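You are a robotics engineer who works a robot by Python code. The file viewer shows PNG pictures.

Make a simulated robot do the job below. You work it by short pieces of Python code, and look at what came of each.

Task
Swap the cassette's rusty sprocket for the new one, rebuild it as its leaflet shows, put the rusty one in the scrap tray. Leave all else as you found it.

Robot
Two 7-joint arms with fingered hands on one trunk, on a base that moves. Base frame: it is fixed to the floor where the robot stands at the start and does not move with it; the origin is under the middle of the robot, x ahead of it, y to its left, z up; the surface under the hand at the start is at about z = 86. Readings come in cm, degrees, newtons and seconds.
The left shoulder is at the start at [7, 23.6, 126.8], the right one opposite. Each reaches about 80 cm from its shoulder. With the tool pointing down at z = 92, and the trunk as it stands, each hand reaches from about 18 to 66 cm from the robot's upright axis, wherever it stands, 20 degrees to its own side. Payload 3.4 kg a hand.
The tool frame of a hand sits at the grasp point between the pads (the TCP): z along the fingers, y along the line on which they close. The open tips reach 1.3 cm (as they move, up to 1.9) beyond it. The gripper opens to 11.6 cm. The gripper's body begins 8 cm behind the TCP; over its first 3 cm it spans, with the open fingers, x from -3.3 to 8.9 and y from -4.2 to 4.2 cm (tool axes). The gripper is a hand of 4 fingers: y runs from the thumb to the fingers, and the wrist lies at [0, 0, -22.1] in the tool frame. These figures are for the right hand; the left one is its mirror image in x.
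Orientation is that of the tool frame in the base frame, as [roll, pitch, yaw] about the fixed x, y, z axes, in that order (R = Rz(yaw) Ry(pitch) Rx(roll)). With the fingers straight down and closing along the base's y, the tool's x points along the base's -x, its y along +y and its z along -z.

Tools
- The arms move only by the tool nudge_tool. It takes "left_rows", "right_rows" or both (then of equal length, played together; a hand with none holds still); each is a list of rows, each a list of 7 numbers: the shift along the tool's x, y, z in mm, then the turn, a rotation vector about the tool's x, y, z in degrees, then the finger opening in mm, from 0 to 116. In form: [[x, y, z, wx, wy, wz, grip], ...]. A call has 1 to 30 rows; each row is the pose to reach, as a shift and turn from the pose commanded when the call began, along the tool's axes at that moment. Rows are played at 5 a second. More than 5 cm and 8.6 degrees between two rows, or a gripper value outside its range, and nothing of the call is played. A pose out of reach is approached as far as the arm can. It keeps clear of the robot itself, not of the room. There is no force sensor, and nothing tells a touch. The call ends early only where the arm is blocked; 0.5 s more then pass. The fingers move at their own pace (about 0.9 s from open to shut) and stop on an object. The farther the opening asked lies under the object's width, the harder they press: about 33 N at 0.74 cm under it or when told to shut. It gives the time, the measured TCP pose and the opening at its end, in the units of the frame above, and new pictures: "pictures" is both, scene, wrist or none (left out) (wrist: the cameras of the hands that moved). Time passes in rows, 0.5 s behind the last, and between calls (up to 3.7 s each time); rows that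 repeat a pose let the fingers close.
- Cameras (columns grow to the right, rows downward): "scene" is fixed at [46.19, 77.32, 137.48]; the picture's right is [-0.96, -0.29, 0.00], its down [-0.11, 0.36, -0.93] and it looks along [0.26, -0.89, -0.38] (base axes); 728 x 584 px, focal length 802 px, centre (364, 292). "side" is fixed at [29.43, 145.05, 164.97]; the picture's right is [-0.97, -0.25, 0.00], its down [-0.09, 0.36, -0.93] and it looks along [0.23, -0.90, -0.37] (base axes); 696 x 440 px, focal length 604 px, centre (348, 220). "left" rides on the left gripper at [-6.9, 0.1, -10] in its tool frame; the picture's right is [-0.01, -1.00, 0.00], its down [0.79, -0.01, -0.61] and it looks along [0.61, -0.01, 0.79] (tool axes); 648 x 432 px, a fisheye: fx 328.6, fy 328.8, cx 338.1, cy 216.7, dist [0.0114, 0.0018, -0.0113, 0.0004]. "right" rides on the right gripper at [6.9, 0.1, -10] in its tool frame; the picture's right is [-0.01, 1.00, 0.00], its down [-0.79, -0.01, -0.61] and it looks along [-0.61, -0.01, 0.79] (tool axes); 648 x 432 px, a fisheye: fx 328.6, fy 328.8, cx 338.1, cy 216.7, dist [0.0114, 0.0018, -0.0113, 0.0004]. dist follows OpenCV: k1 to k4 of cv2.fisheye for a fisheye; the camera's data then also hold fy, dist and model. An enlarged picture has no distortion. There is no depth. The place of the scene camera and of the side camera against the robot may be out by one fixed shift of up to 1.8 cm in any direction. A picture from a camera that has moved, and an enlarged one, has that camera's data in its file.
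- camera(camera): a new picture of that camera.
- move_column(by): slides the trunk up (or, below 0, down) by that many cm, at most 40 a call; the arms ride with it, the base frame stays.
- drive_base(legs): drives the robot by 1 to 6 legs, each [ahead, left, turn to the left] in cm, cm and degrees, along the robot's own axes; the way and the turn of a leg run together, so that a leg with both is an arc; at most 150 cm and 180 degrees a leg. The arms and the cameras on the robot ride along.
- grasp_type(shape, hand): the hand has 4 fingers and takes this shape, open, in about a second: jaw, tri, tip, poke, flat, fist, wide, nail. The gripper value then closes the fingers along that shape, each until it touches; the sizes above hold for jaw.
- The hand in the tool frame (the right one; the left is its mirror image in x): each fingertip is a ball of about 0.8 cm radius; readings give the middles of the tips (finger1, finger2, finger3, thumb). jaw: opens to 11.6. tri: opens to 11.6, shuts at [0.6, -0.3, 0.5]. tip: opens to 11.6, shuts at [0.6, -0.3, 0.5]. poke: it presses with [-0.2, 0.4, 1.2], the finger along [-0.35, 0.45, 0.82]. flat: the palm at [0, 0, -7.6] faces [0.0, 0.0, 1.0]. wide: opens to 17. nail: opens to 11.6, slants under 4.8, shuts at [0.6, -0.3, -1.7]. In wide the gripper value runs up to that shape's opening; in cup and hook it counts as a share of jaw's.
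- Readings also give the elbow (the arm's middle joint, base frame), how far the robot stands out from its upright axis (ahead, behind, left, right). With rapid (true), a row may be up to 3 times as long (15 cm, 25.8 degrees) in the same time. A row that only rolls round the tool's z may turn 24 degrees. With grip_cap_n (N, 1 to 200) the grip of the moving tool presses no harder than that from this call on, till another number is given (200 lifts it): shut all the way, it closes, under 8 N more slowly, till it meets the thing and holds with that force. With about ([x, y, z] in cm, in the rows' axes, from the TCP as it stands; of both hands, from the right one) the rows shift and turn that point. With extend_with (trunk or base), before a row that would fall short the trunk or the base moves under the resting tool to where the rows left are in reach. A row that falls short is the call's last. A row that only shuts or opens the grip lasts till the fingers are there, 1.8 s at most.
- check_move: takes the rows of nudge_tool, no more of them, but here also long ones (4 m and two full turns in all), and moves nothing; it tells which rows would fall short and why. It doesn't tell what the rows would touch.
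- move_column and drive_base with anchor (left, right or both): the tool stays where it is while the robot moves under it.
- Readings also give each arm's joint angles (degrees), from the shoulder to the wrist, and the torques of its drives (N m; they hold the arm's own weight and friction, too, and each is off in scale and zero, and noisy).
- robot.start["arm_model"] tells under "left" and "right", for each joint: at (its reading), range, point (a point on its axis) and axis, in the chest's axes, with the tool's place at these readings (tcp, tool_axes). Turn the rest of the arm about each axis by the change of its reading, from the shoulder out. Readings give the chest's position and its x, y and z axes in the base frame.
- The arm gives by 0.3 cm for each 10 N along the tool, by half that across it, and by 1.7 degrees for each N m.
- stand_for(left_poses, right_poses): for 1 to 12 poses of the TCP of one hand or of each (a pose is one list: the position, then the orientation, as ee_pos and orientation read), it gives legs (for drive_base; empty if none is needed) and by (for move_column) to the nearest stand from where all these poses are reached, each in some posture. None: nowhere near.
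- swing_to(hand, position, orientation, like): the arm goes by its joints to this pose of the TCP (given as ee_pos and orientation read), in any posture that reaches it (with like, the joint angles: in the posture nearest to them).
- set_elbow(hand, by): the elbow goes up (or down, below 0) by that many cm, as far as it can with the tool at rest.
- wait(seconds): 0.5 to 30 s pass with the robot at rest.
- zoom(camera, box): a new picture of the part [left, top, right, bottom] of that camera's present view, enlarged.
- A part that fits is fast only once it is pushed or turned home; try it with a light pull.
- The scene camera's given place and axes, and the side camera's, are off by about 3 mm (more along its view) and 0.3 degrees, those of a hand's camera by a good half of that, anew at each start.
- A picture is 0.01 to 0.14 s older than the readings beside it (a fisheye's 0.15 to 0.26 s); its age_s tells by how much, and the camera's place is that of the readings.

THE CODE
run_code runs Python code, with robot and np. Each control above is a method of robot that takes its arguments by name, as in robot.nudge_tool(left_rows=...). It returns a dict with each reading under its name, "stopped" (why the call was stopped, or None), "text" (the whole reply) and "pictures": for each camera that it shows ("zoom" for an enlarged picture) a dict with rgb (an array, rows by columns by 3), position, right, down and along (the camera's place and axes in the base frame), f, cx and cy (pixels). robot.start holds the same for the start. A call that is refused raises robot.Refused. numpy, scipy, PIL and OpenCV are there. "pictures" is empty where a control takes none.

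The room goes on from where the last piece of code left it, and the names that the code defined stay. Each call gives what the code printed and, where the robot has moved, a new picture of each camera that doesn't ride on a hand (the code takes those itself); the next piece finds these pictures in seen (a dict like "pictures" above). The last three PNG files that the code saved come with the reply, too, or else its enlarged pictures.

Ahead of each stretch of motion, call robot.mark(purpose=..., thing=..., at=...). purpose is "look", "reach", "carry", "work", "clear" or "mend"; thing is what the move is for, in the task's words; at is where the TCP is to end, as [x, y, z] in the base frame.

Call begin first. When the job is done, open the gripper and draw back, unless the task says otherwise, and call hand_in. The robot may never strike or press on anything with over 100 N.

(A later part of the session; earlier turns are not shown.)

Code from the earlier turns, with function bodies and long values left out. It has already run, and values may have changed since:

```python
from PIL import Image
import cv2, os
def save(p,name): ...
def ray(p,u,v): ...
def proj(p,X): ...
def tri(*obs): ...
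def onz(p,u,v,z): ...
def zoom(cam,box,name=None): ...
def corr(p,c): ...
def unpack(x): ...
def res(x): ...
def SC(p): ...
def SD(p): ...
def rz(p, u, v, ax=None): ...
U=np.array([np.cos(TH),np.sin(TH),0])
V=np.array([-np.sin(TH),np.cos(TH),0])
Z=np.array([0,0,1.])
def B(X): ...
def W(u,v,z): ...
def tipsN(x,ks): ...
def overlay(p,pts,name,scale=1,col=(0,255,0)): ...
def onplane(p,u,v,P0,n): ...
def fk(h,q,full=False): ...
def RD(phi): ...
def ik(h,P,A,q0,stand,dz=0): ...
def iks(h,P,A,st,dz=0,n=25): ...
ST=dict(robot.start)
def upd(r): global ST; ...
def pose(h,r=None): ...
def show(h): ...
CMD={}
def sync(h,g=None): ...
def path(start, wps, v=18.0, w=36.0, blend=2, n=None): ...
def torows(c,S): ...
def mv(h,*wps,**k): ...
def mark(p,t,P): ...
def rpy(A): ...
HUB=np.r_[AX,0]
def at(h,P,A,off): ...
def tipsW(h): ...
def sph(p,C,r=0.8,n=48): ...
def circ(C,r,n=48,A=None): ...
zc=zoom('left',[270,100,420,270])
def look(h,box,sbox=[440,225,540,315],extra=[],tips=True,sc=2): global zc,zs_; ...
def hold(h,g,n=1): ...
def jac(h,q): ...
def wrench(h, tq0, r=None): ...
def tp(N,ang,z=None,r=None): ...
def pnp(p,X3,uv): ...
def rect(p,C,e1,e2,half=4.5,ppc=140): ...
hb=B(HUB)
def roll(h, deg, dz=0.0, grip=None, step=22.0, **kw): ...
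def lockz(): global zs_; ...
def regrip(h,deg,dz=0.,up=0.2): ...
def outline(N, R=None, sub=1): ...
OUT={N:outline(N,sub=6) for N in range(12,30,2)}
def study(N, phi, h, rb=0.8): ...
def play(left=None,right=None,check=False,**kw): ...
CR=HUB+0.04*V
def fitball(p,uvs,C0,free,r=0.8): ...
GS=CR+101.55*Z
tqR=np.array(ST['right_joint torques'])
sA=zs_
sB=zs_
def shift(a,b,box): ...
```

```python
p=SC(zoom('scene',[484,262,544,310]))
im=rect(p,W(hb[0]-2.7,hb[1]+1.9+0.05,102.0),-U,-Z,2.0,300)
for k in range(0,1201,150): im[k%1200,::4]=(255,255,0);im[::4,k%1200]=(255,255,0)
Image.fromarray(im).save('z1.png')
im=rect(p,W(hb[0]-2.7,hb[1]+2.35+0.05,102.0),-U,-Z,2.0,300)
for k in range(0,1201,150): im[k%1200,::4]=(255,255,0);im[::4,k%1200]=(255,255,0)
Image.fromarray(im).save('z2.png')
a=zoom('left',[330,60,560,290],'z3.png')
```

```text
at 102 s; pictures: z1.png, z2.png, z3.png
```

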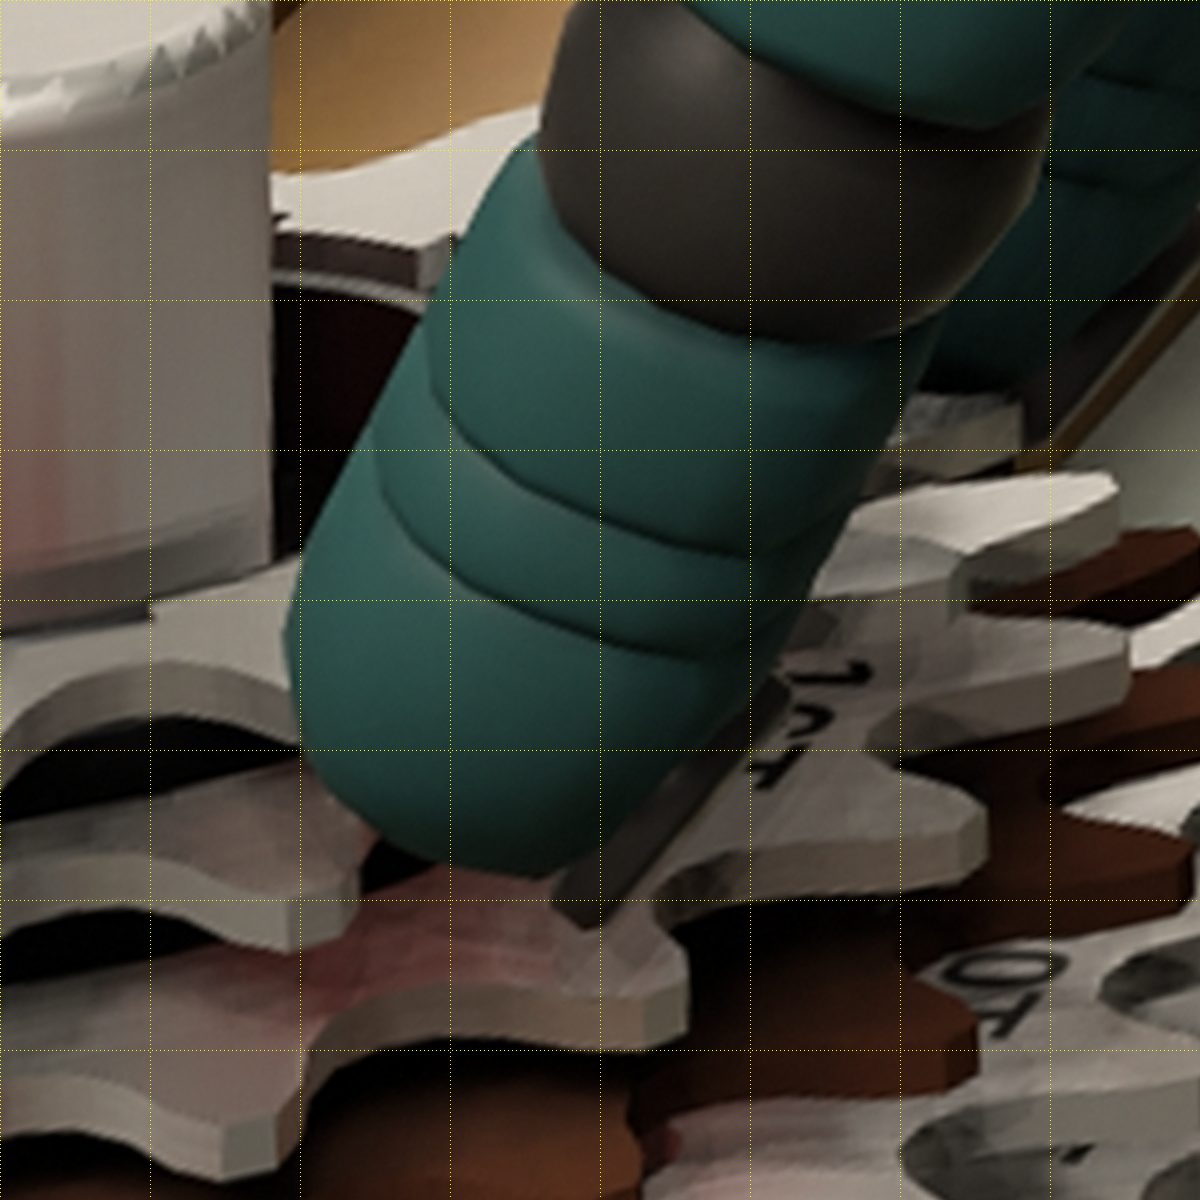

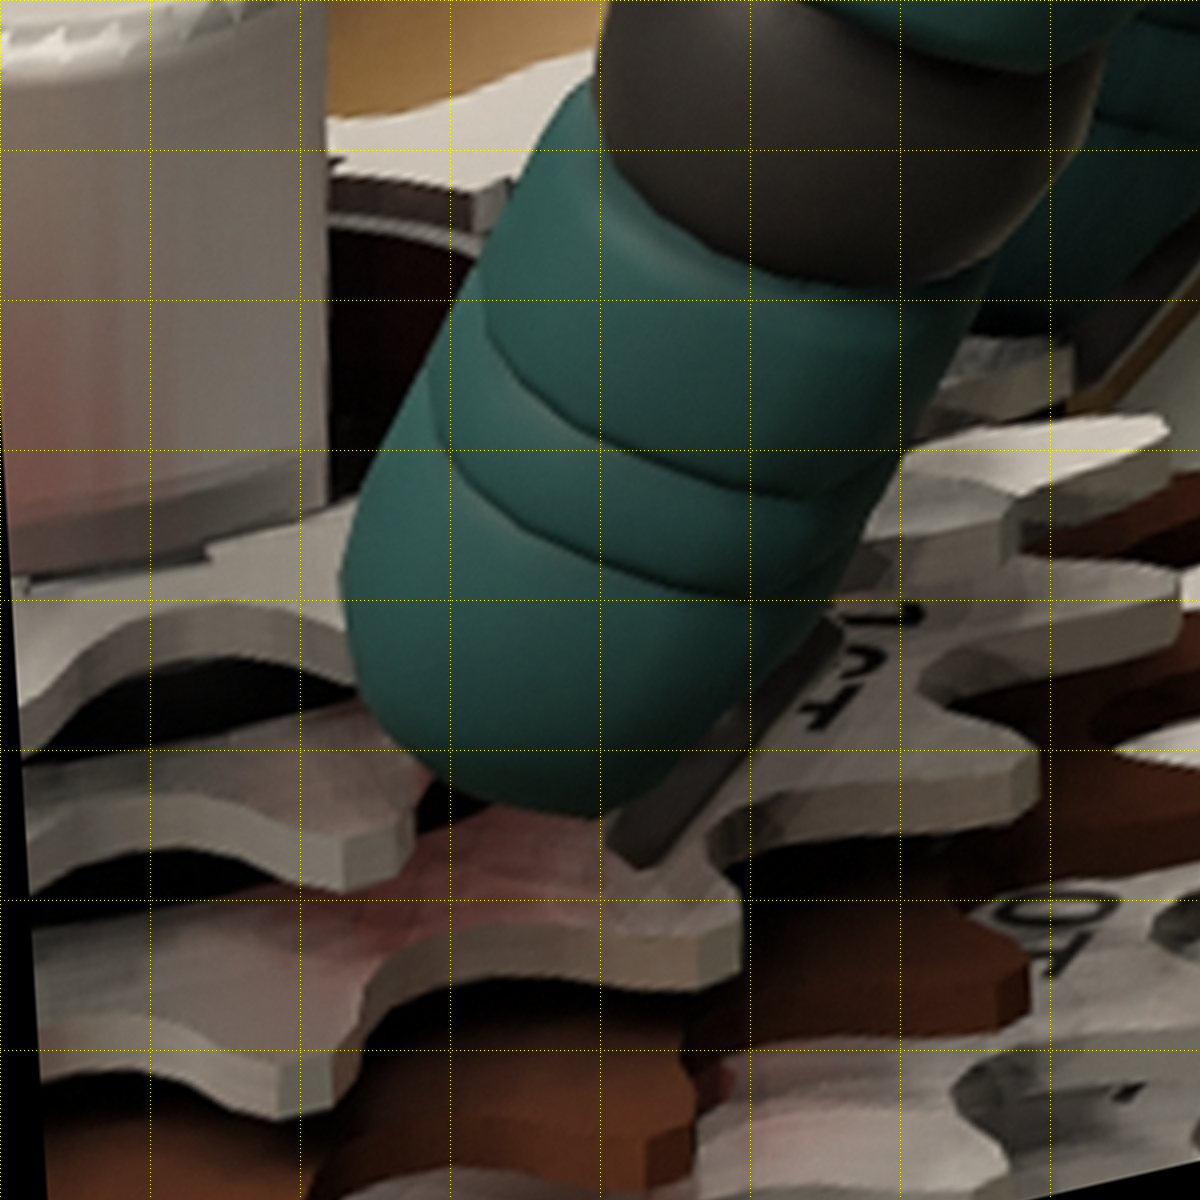

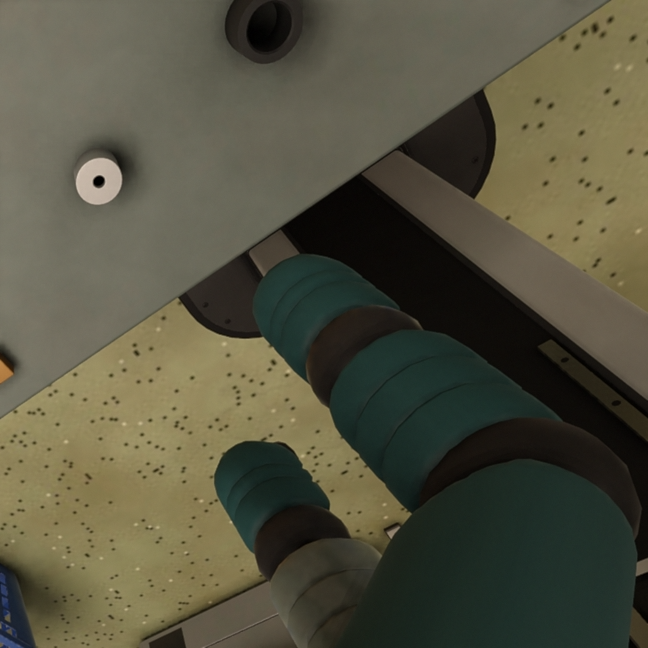

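```python
def nail_in(op,shape='nail'):
    # inward lead of the nail's edge against the ball's middle, for an opening in cm
    s=np.interp(op,[0,3.3,4.8,6.2,7.2,11.6],[62,55,50,33,15,-8]) if shape=='nail' else np.interp(op,[0,2,3.5,5.3,7,11.6],[45,37,28,22,15,-8])
    return 0.79*np.sin(np.radians(s-42.7)),0.79*np.cos(np.radians(s-42.7))
def nstudy(N,phi,sink=0.13,shape='nail'):
    c,s_=np.cos(np.radians(phi)),np.sin(np.radians(phi));Rm=np.array([[c,-s_],[s_,c]]);out=[]
    o=OUT[N]@Rm
    for sg in(1,-1):
        m=(o[:,0]*sg>1.47)&(o[:,0]*sg<2.33);i=np.argmax(np.where(m,o[:,1],-9));yn=o[i,1]
        yc=yn
        for _ in range(8): inw,dn=nail_in(2*(yc-.8),shape);yc=yn+inw
        p=np.array([1.9*sg,yc]);d=np.min(np.linalg.norm(o-p,axis=1))
        if cv2.pointPolygonTest(o.astype(np.float32),(float(p[0]),float(p[1])),False)>0: d=0
        h=np.sqrt(max((.8-sink)**2-d*d,0))
        du=np.hypot(np.min(np.linalg.norm(OUT[N-2]@Rm-p,axis=1)),h-.42)
        out.append((o[i,0]*sg,yc,dn-h,du))
    return np.array(out)
for N in(16,18):
    print(N,'x of touch, ball y, nail depth, distance to the sprocket above')
    for phi in range(0,91,5): print(phi,nstudy(N,phi).round(2).tolist())
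```

```text
16 x of touch, ball y, nail depth, distance to the sprocket above
0 [[1.88, 3.09, 0.12, 0.64], [1.88, 3.09, 0.12, 0.64]]
5 [[2.13, 2.93, 0.14, 0.67], [1.61, 3.23, 0.15, 0.66]]
10 [[2.33, 2.74, 0.17, 0.61], [1.48, 3.28, 0.25, 0.67]]
15 [[1.47, 3.28, 0.19, 0.69], [2.25, 2.84, 0.15, 0.6]]
20 [[1.75, 3.17, 0.13, 0.61], [2.01, 3.01, 0.13, 0.78]]
25 [[2.01, 3.01, 0.13, 0.55], [1.75, 3.17, 0.13, 0.73]]
30 [[2.25, 2.84, 0.15, 0.55], [1.47, 3.28, 0.19, 0.7]]
35 [[1.48, 3.28, 0.25, 0.77], [2.33, 2.74, 0.17, 0.35]]
40 [[1.61, 3.23, 0.15, 0.66], [2.13, 2.93, 0.14, 0.59]]
45 [[1.88, 3.09, 0.12, 0.56], [1.88, 3.09, 0.12, 0.83]]
50 [[2.13, 2.93, 0.14, 0.45], [1.61, 3.23, 0.15, 0.8]]
55 [[2.33, 2.74, 0.17, 0.43], [1.48, 3.28, 0.25, 0.7]]
60 [[1.47, 3.28, 0.19, 0.8], [2.25, 2.84, 0.15, 0.38]]
65 [[1.75, 3.17, 0.13, 0.63], [2.01, 3.01, 0.13, 0.59]]
70 [[2.01, 3.01, 0.13, 0.5], [1.75, 3.17, 0.13, 0.82]]
75 [[2.25, 2.84, 0.15, 0.37], [1.47, 3.28, 0.19, 0.87]]
80 [[1.48, 3.28, 0.25, 0.88], [2.33, 2.74, 0.17, 0.28]]
85 [[1.61, 3.23, 0.15, 0.81], [2.13, 2.93, 0.14, 0.43]]
90 [[1.88, 3.09, 0.12, 0.61], [1.88, 3.09, 0.12, 0.61]]
18 x of touch, ball y, nail depth, distance to the sprocket above
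0 [[1.88, 3.46, 0.12, 0.54], [1.88, 3.46, 0.12, 0.54]]
5 [[2.17, 3.33, 0.14, 0.61], [1.57, 3.57, 0.14, 0.57]]
10 [[1.47, 3.47, 0.27, 0.59], [1.47, 3.47, 0.27, 0.5]]
15 [[1.57, 3.57, 0.14, 0.57], [2.17, 3.33, 0.14, 0.7]]
20 [[1.88, 3.46, 0.12, 0.49], [1.88, 3.46, 0.12, 0.62]]
25 [[2.17, 3.33, 0.14, 0.5], [1.57, 3.57, 0.14, 0.58]]
30 [[1.47, 3.47, 0.27, 0.7], [1.47, 3.47, 0.27, 0.45]]
35 [[1.57, 3.57, 0.14, 0.6], [2.17, 3.33, 0.14, 0.59]]
40 [[1.88, 3.46, 0.12, 0.49], [1.88, 3.46, 0.12, 0.74]]
45 [[2.17, 3.33, 0.14, 0.42], [1.57, 3.57, 0.14, 0.63]]
50 [[1.47, 3.47, 0.27, 0.71], [1.47, 3.47, 0.27, 0.44]]
55 [[1.57, 3.57, 0.14, 0.67], [2.17, 3.33, 0.14, 0.48]]
60 [[1.88, 3.46, 0.12, 0.5], [1.88, 3.46, 0.12, 0.74]]
65 [[2.17, 3.33, 0.14, 0.38], [1.57, 3.57, 0.14, 0.72]]
70 [[1.47, 3.47, 0.27, 0.59], [1.47, 3.47, 0.27, 0.45]]
75 [[1.57, 3.57, 0.14, 0.76], [2.17, 3.33, 0.14, 0.4]]
80 [[1.88, 3.46, 0.12, 0.54], [1.88, 3.46, 0.12, 0.63]]
85 [[2.17, 3.33, 0.14, 0.38], [1.57, 3.57, 0.14, 0.83]]
90 [[1.47, 3.47, 0.27, 0.5], [1.47, 3.47, 0.27, 0.5]]
at 102 s; pictures: none, as the robot has not moved
```

```python
def yz(p,u,v,x):
    X=B(onplane(p,u/2,v/2,W(0,hb[1]+x+0.05,0),V));return round(hb[0]-X[0],2),round(X[2],2)
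def ballc(p,uvs,x):
    C,rr,e=fitball(p,np.array(uvs)/2,W(hb[0]-3,hb[1]+x+.05,101.5),np.c_[U,Z]);C=B(C);return round(hb[0]-C[0],2),round(C[2],2)
print('state1',ballc(sA,[(853,765),(860,793),(885,822),(930,838)],1.9),yz(sA,958,857,2.35))
print('state2',ballc(sA,[(788,680),(795,712),(820,742),(862,760)],1.9),yz(sA,882,784,2.35))
print('state3',ballc(sA,[(762,650),(768,685),(793,717),(835,737)],1.9),yz(sA,855,757,2.35))
print('state4',ballc(sA,[(765,640),(771,676),(796,708),(838,728)],1.9),yz(sA,858,748,2.35))
for nm,p in(('A',sA),('B',sB)):
    im=rect(p,W(hb[0]-2.7,hb[1]+1.45+0.05,101.5),-U,-Z,1.6,300);Image.fromarray(im).save('z%d.png'%(1 if nm=='A' else 2))
```

```text
state1 (np.float64(3.46), np.float64(101.05)) (np.float64(3.9), np.float64(100.26))
state2 (np.float64(2.78), np.float64(101.69)) (np.float64(3.11), np.float64(100.82))
state3 (np.float64(2.51), np.float64(101.86)) (np.float64(2.82), np.float64(101.03))
state4 (np.float64(2.53), np.float64(101.96)) (np.float64(2.85), np.float64(101.13))
at 102 s; pictures: z1.png, z2.png
```

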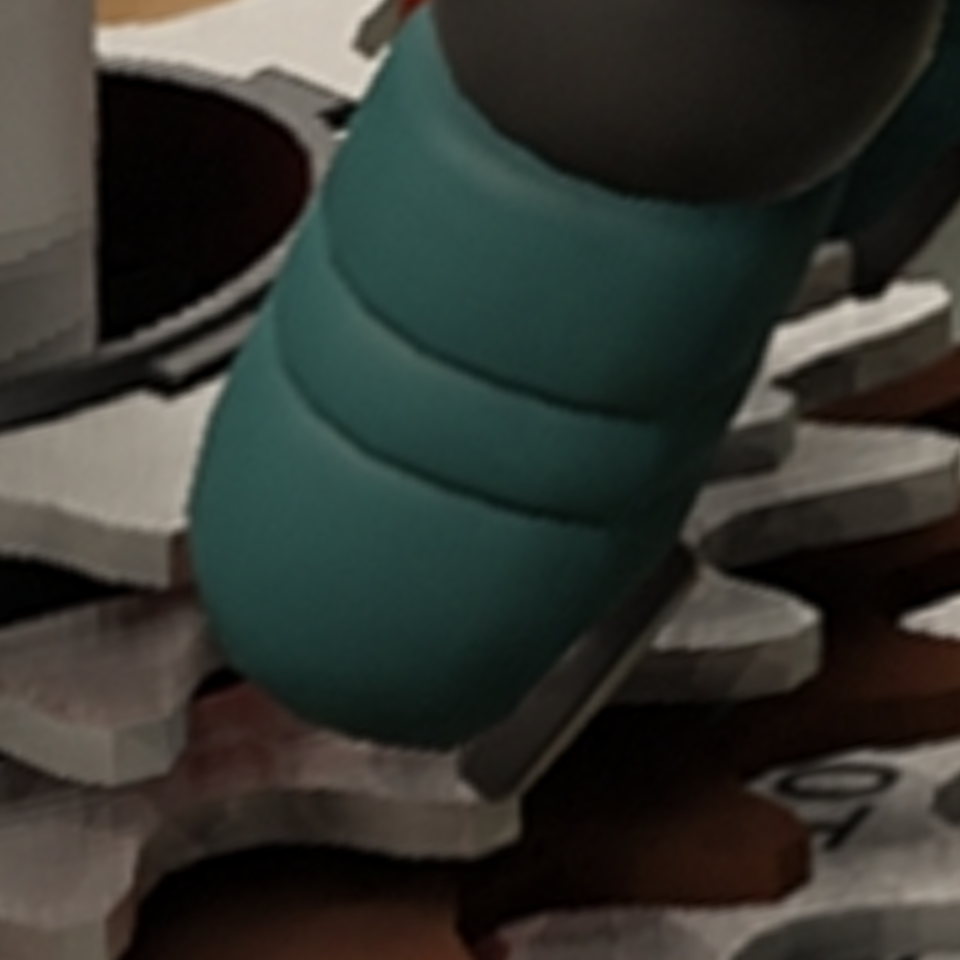

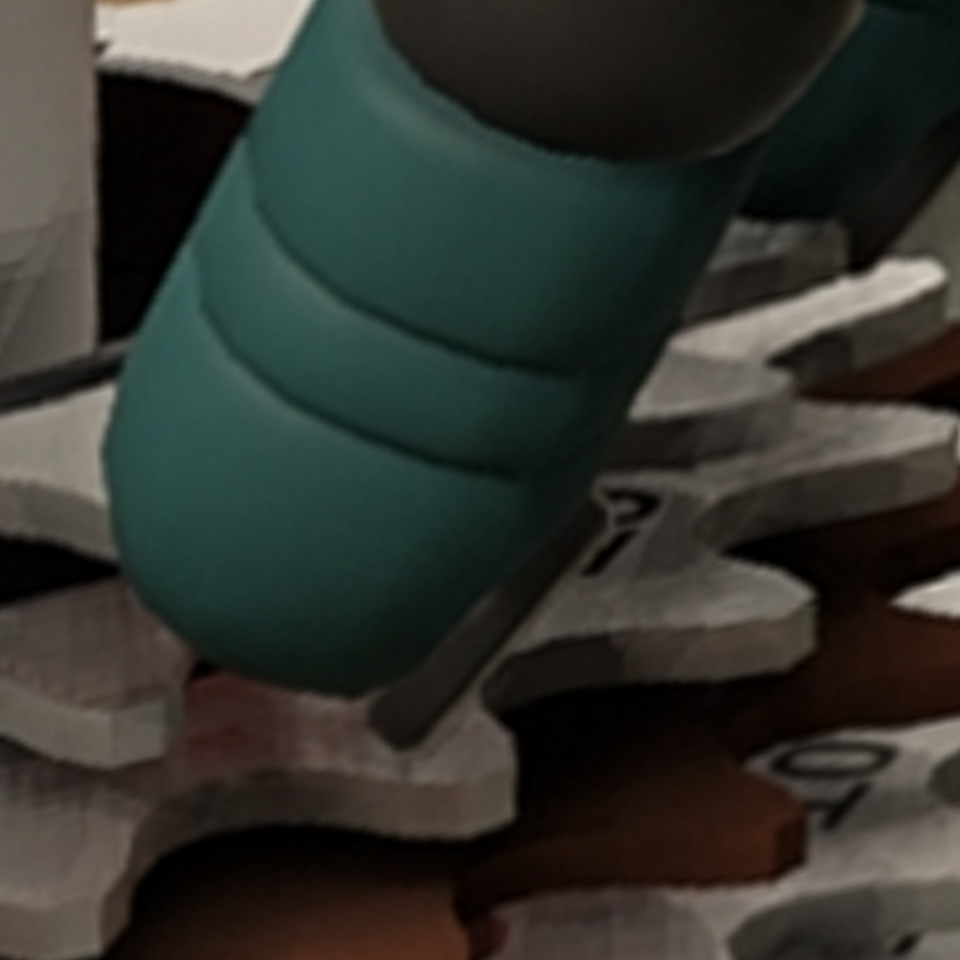

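```python
mark('mend','top sprockets',CR+100.5*Z)
p0=GS+1.0*Z
r=play(right=[[p0,RD(-90),0],[p0,RD(-90),44],[p0,RD(-90),52]])
r=upd(robot.grasp_type(shape='nail',hand='right'));CMD['right'][2]=116.
CR=HUB-0.04*U-0.02*V
S=mv('right',(CR+102.2*Z,None,66),n=4)+[[CR+101.9*Z,RD(-90),62],[CR+101.4*Z,RD(-90),58],[CR+100.9*Z,RD(-90),54],[CR+100.8*Z,RD(-90),54]]
r=play(right=S);tqR=np.array(ST['right_joint torques'])
look('right',[190,80,490,320],sbox=[430,240,550,330],tips=False)
for nm,bx in[('12T',(590,640,700,686)),('14T',(570,700,660,736)),('16T',(550,765,640,800)),('18T',(530,820,610,855))]: print(nm,shift(sB,zs_,bx))
```

```text
right t 103.7 bench [ 57.923   4.876 102.47 ] rot vs down [ -0.16  -0.16 -90.25] grip 5.17 jaw q [84.6, 42.6, -94.8, 120.7, -98.0, 85.0, -101.0] elbow [ 49. -24. 128.]
   tips [[1.84, 3.42, 0.54], [-1.86, 3.39, 0.4], [-1.86, -3.43, 0.41], [1.9, -3.43, 0.5]] tq [10.27, 0.23, 6.01, 0.57, 0.03, 0.07, 0.11]
   err(bench) [ 0.111 -0.03  -0.08 ] [-0.19  0.05 -0.25]
right t 108.1 bench [ 57.911   4.883 100.78 ] rot vs down [ -0.16  -0.16 -90.25] grip 5.41 nail q [82.9, 42.5, -96.2, 120.0, -100.3, 83.4, -101.2] elbow [ 49. -24. 127.]
   tips [[1.94, 3.26, -0.8], [-1.9, 3.12, -0.98], [-1.87, -3.15, -0.88], [1.94, -3.16, -1.05]] tq [10.55, 0.6, 6.38, 0.76, 0.11, -0.02, 0.06]
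   err(bench) [ 0.139  0.037 -0.02 ] [-0.19  0.05 -0.25]
12T (-1.0, 0.25, 0.99)
14T (-0.75, 0.25, 0.99)
16T (0.0, 0.75, 0.99)
18T (0.0, 1.25, 0.99)
at 108 s; pictures: scene, side, z1.png, z2.png
```

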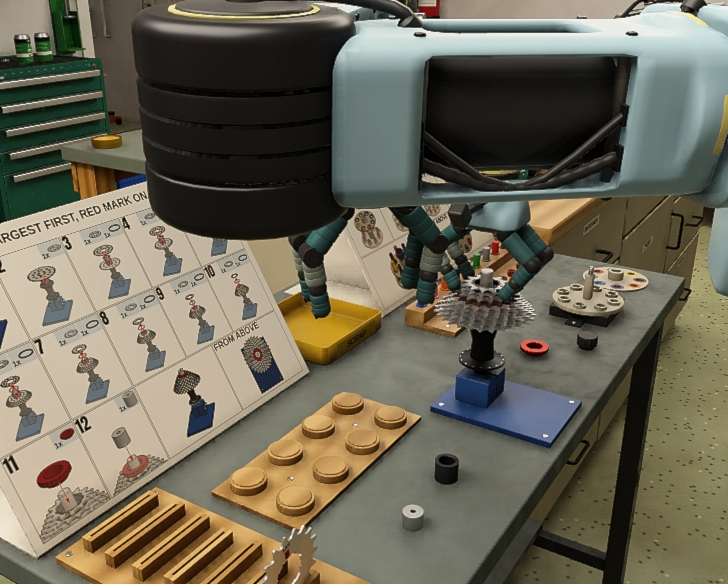

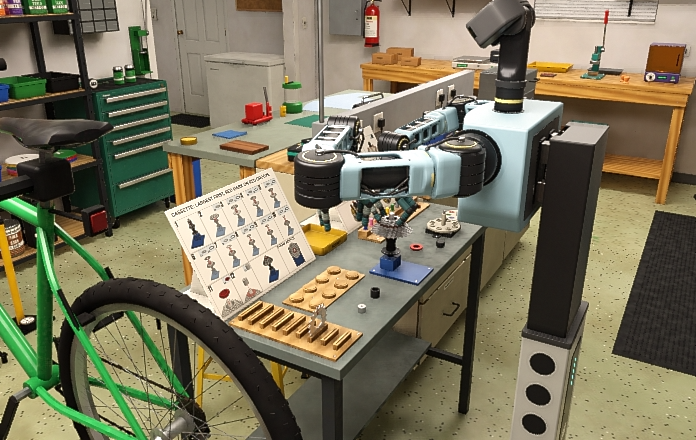

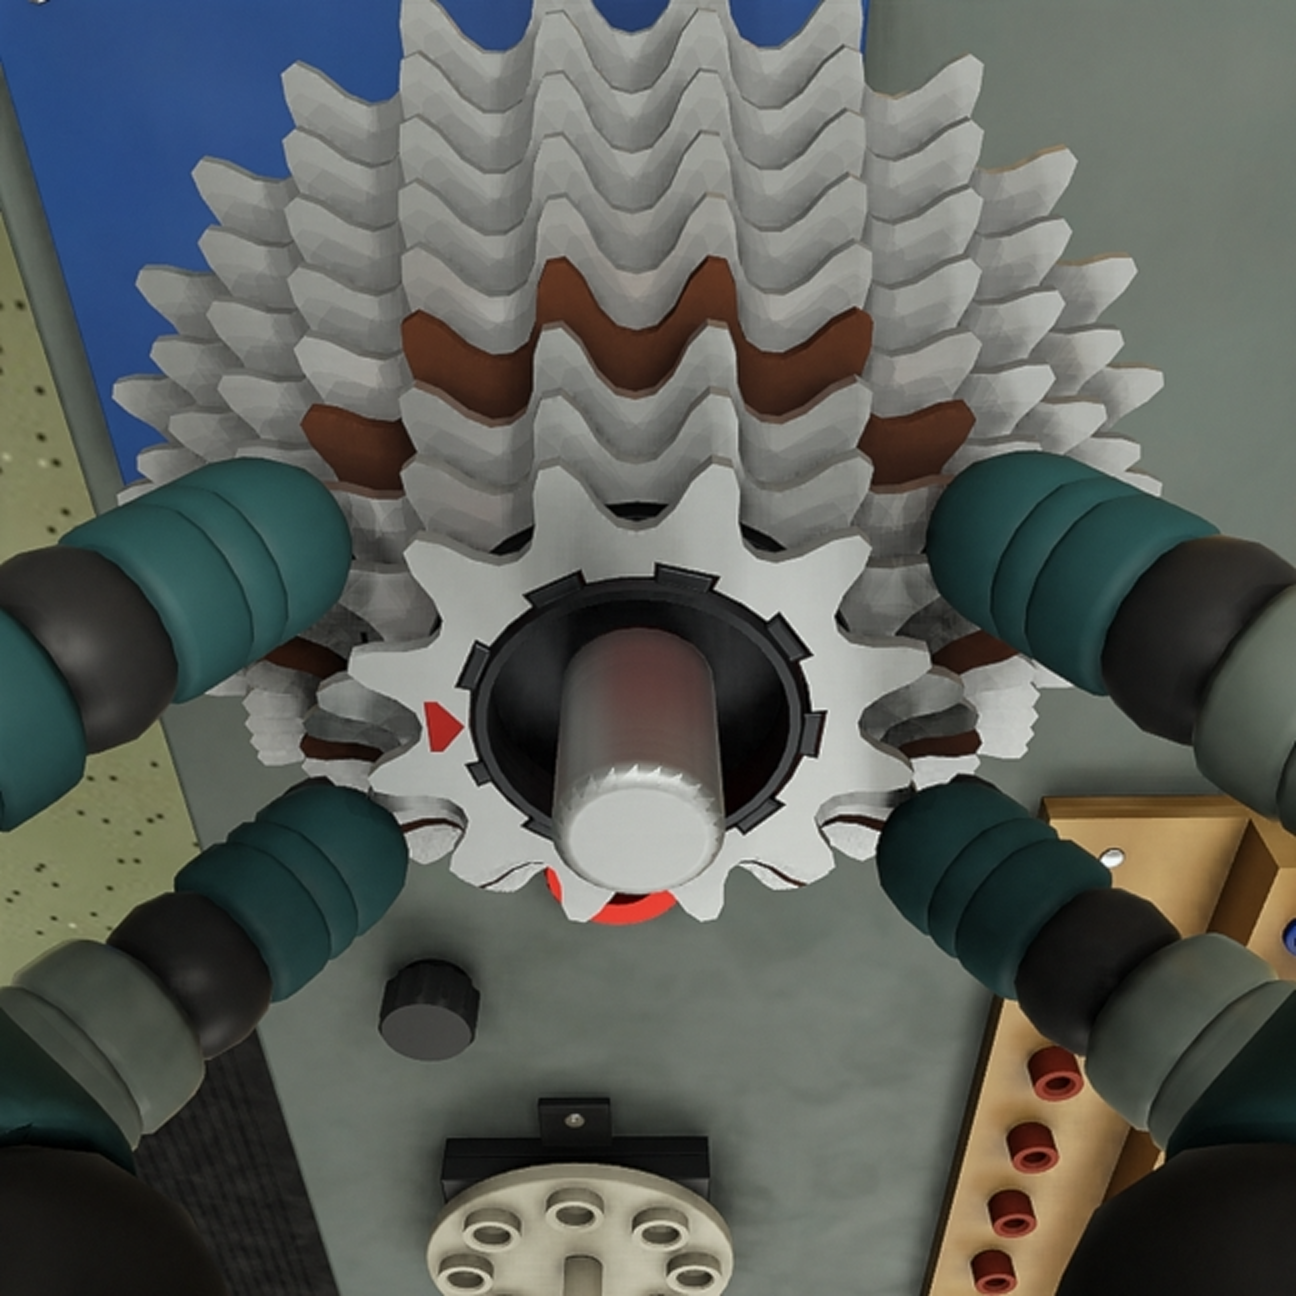

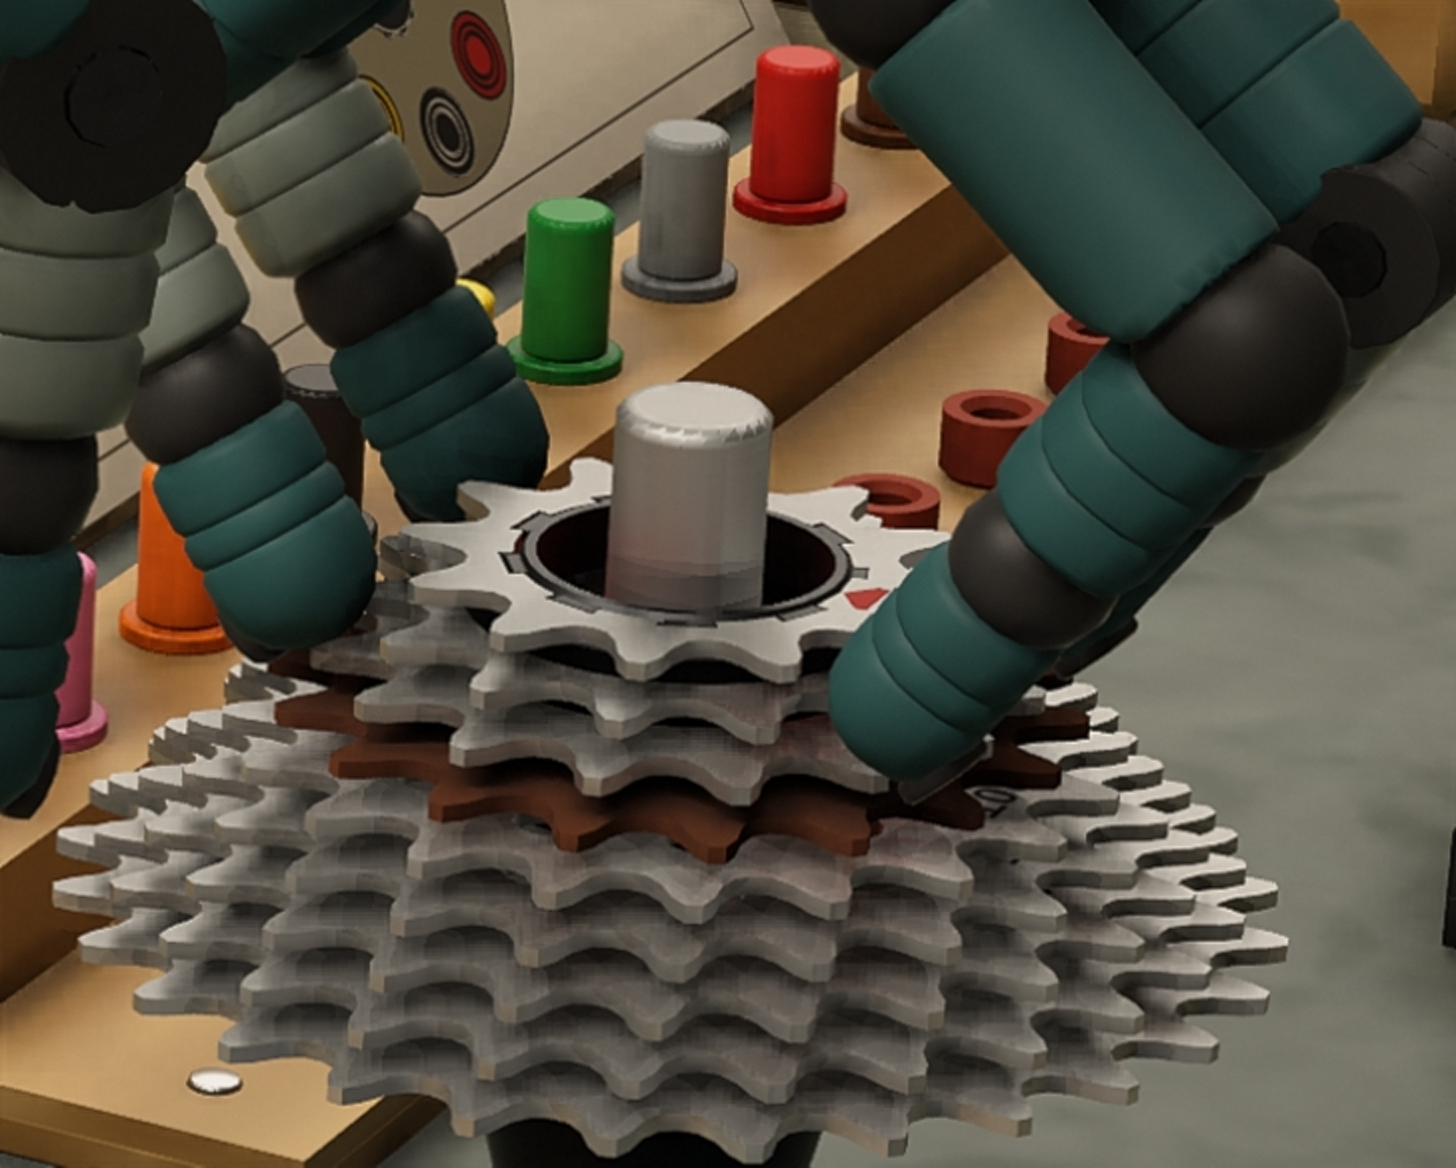

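```python
print(ballc(zs_,[(829,700),(838,735),(865,765),(905,780)],1.9),yz(zs_,910,803,2.35),yz(zs_,899,793,2.35))
r=play(right=[[CR+100.65*Z,RD(-90),54],[CR+100.55*Z,RD(-90),54]]);print(wrench('right',tqR))
look('right',[190,80,490,320],sbox=[430,240,550,330],tips=False)
```

```text
(np.float64(3.2), np.float64(101.58)) (np.float64(3.39), np.float64(100.69)) (np.float64(3.28), np.float64(100.77))
right t 108.9 bench [ 57.8     4.832 100.54 ] rot vs down [ -0.08  -0.24 -90.25] grip 5.4 nail q [82.7, 42.3, -96.3, 119.9, -100.6, 83.2, -101.1] elbow [ 49. -24. 127.]
   tips [[1.85, 3.46, -0.9], [-1.9, 3.34, -0.96], [-1.78, -3.27, -0.85], [1.87, -3.25, -0.93]] tq [9.0, 0.47, 5.37, 0.24, -0.01, -0.16, -0.03]
   err(bench) [ 0.029 -0.014 -0.01 ] [-0.22 -0.04 -0.25]
[ 1.01  0.6  -4.97 -0.01  0.07  0.08]
at 109 s; pictures: scene, side, z1.png, z2.png
```

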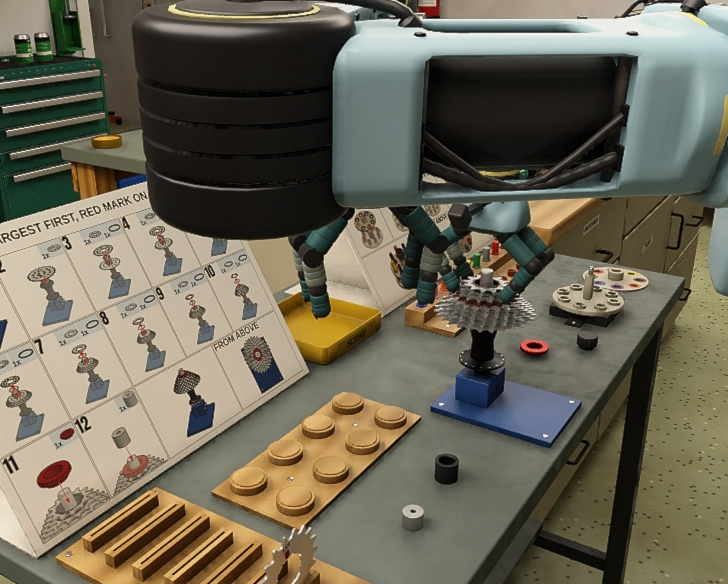

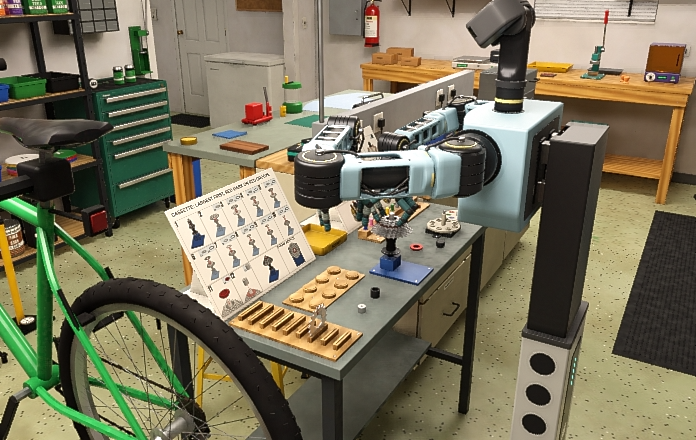

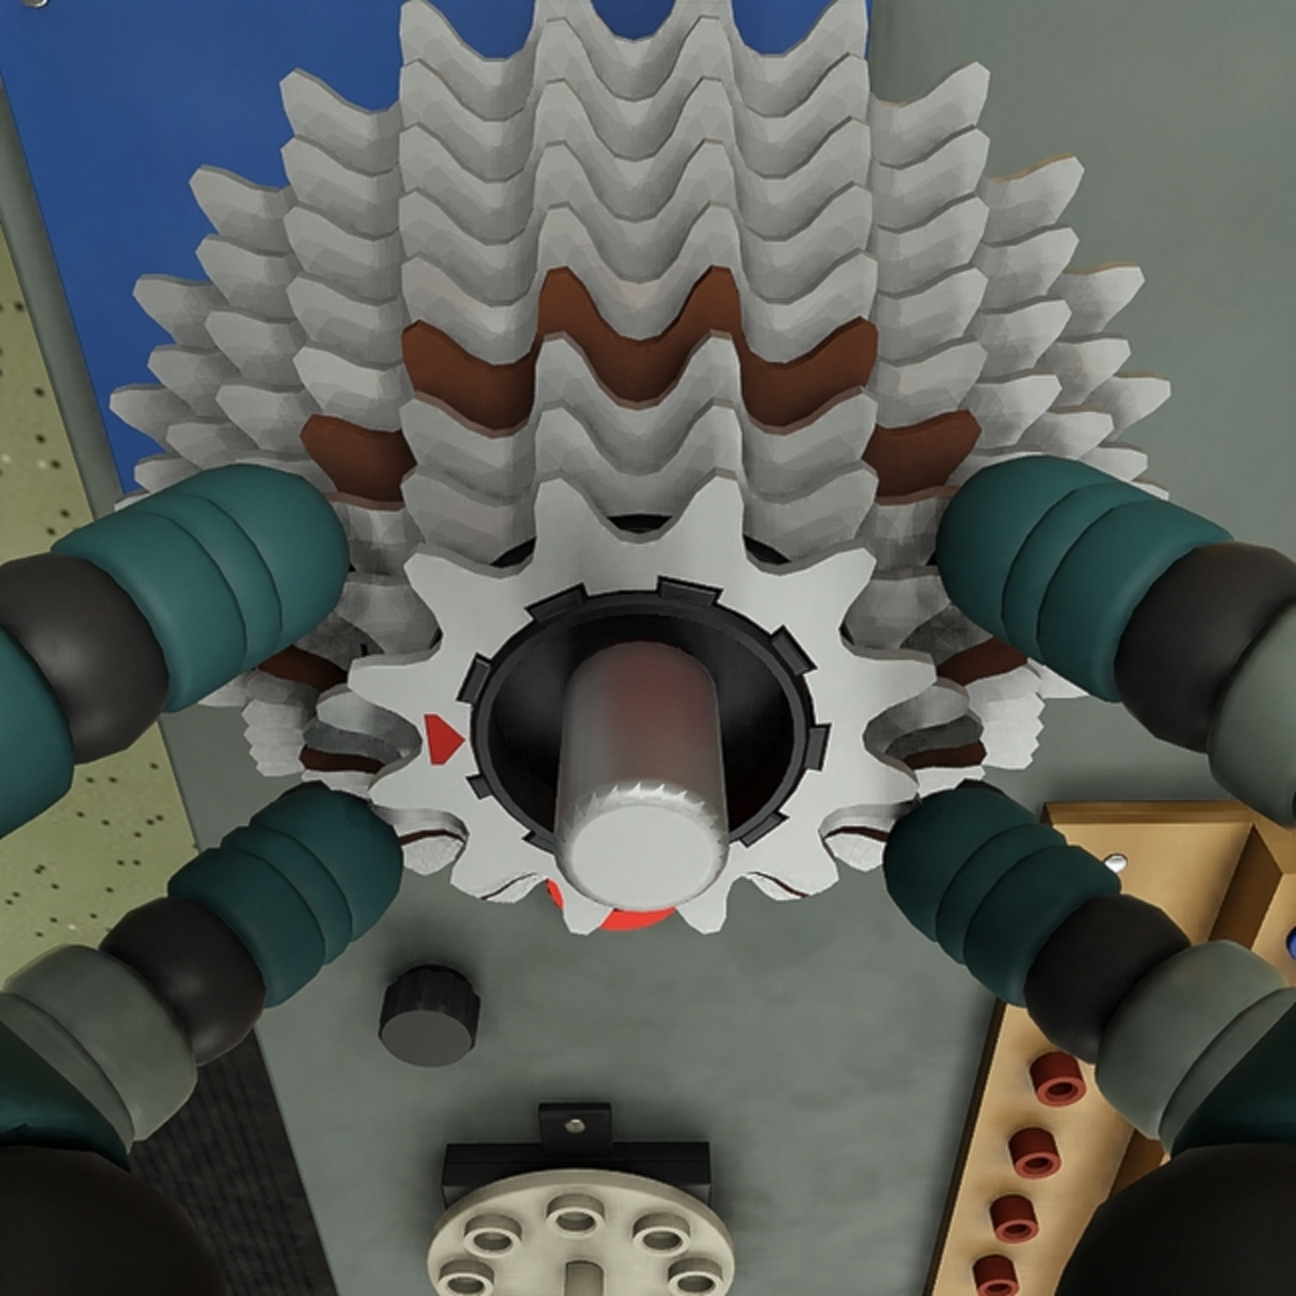

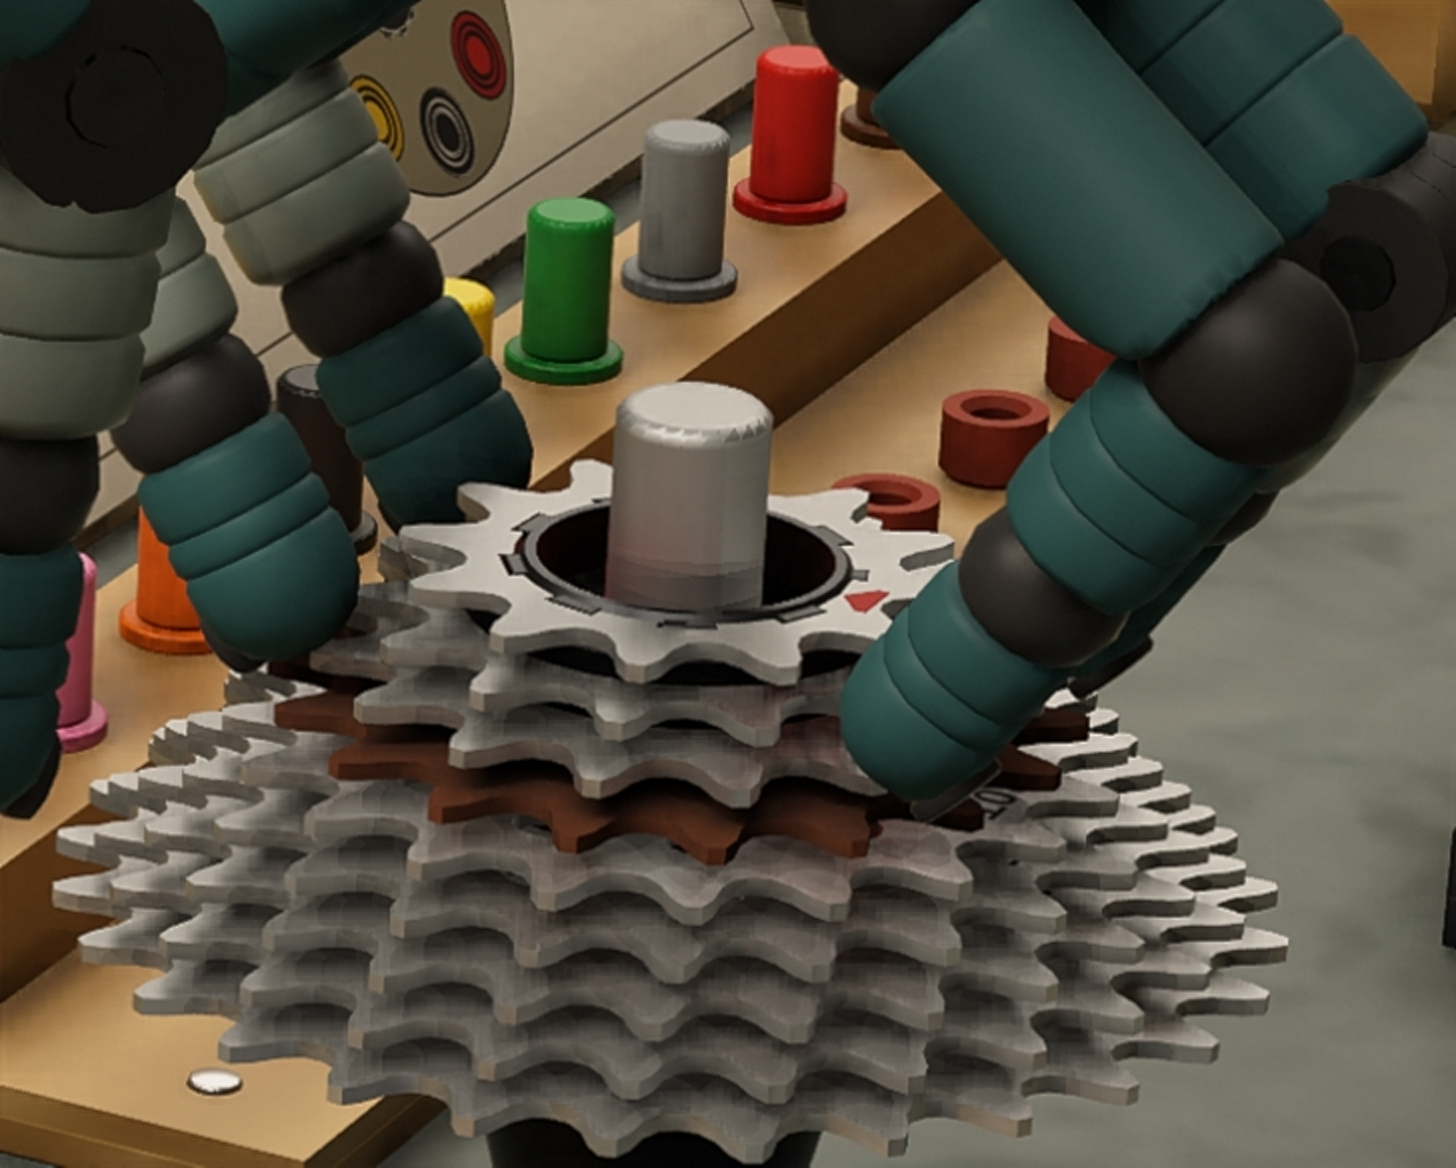

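```python
print(ballc(zs_,[(841,712),(850,750),(877,780),(917,797)],1.9),yz(zs_,923,819,2.35),yz(zs_,912,808,2.35))
r=play(right=[[CR+100.42*Z,RD(-90),51],[CR+100.25*Z,RD(-90),48],[CR+100.1*Z,RD(-90),0],[CR+100.05*Z,RD(-90),0],[CR+100.05*Z,RD(-90),0]]);print(wrench('right',tqR))
look('right',[190,80,490,320],sbox=[430,240,550,330],tips=False)
```

```text
(np.float64(3.33), np.float64(101.44)) (np.float64(3.53), np.float64(100.56)) (np.float64(3.42), np.float64(100.65))
right t 110.0 bench [ 57.81    4.907 100.4  ] rot vs down [ -0.    -0.31 -90.35] grip 5.26 nail q [82.5, 42.3, -96.4, 119.8, -100.9, 83.0, -101.2] elbow [ 49. -24. 127.]
   tips [[1.96, 3.07, -0.98], [-1.89, 3.12, -0.97], [-1.9, -3.08, -0.98], [1.88, -3.05, -1.1]] tq [5.83, 0.44, 1.76, -0.11, 0.12, -0.36, 0.0]
   err(bench) [0.039 0.061 0.35 ] [-0.25 -0.14 -0.35]
[  0.68   1.3  -16.29   0.02   0.05   0.05]
at 110 s; pictures: scene, side, z1.png, z2.png
```

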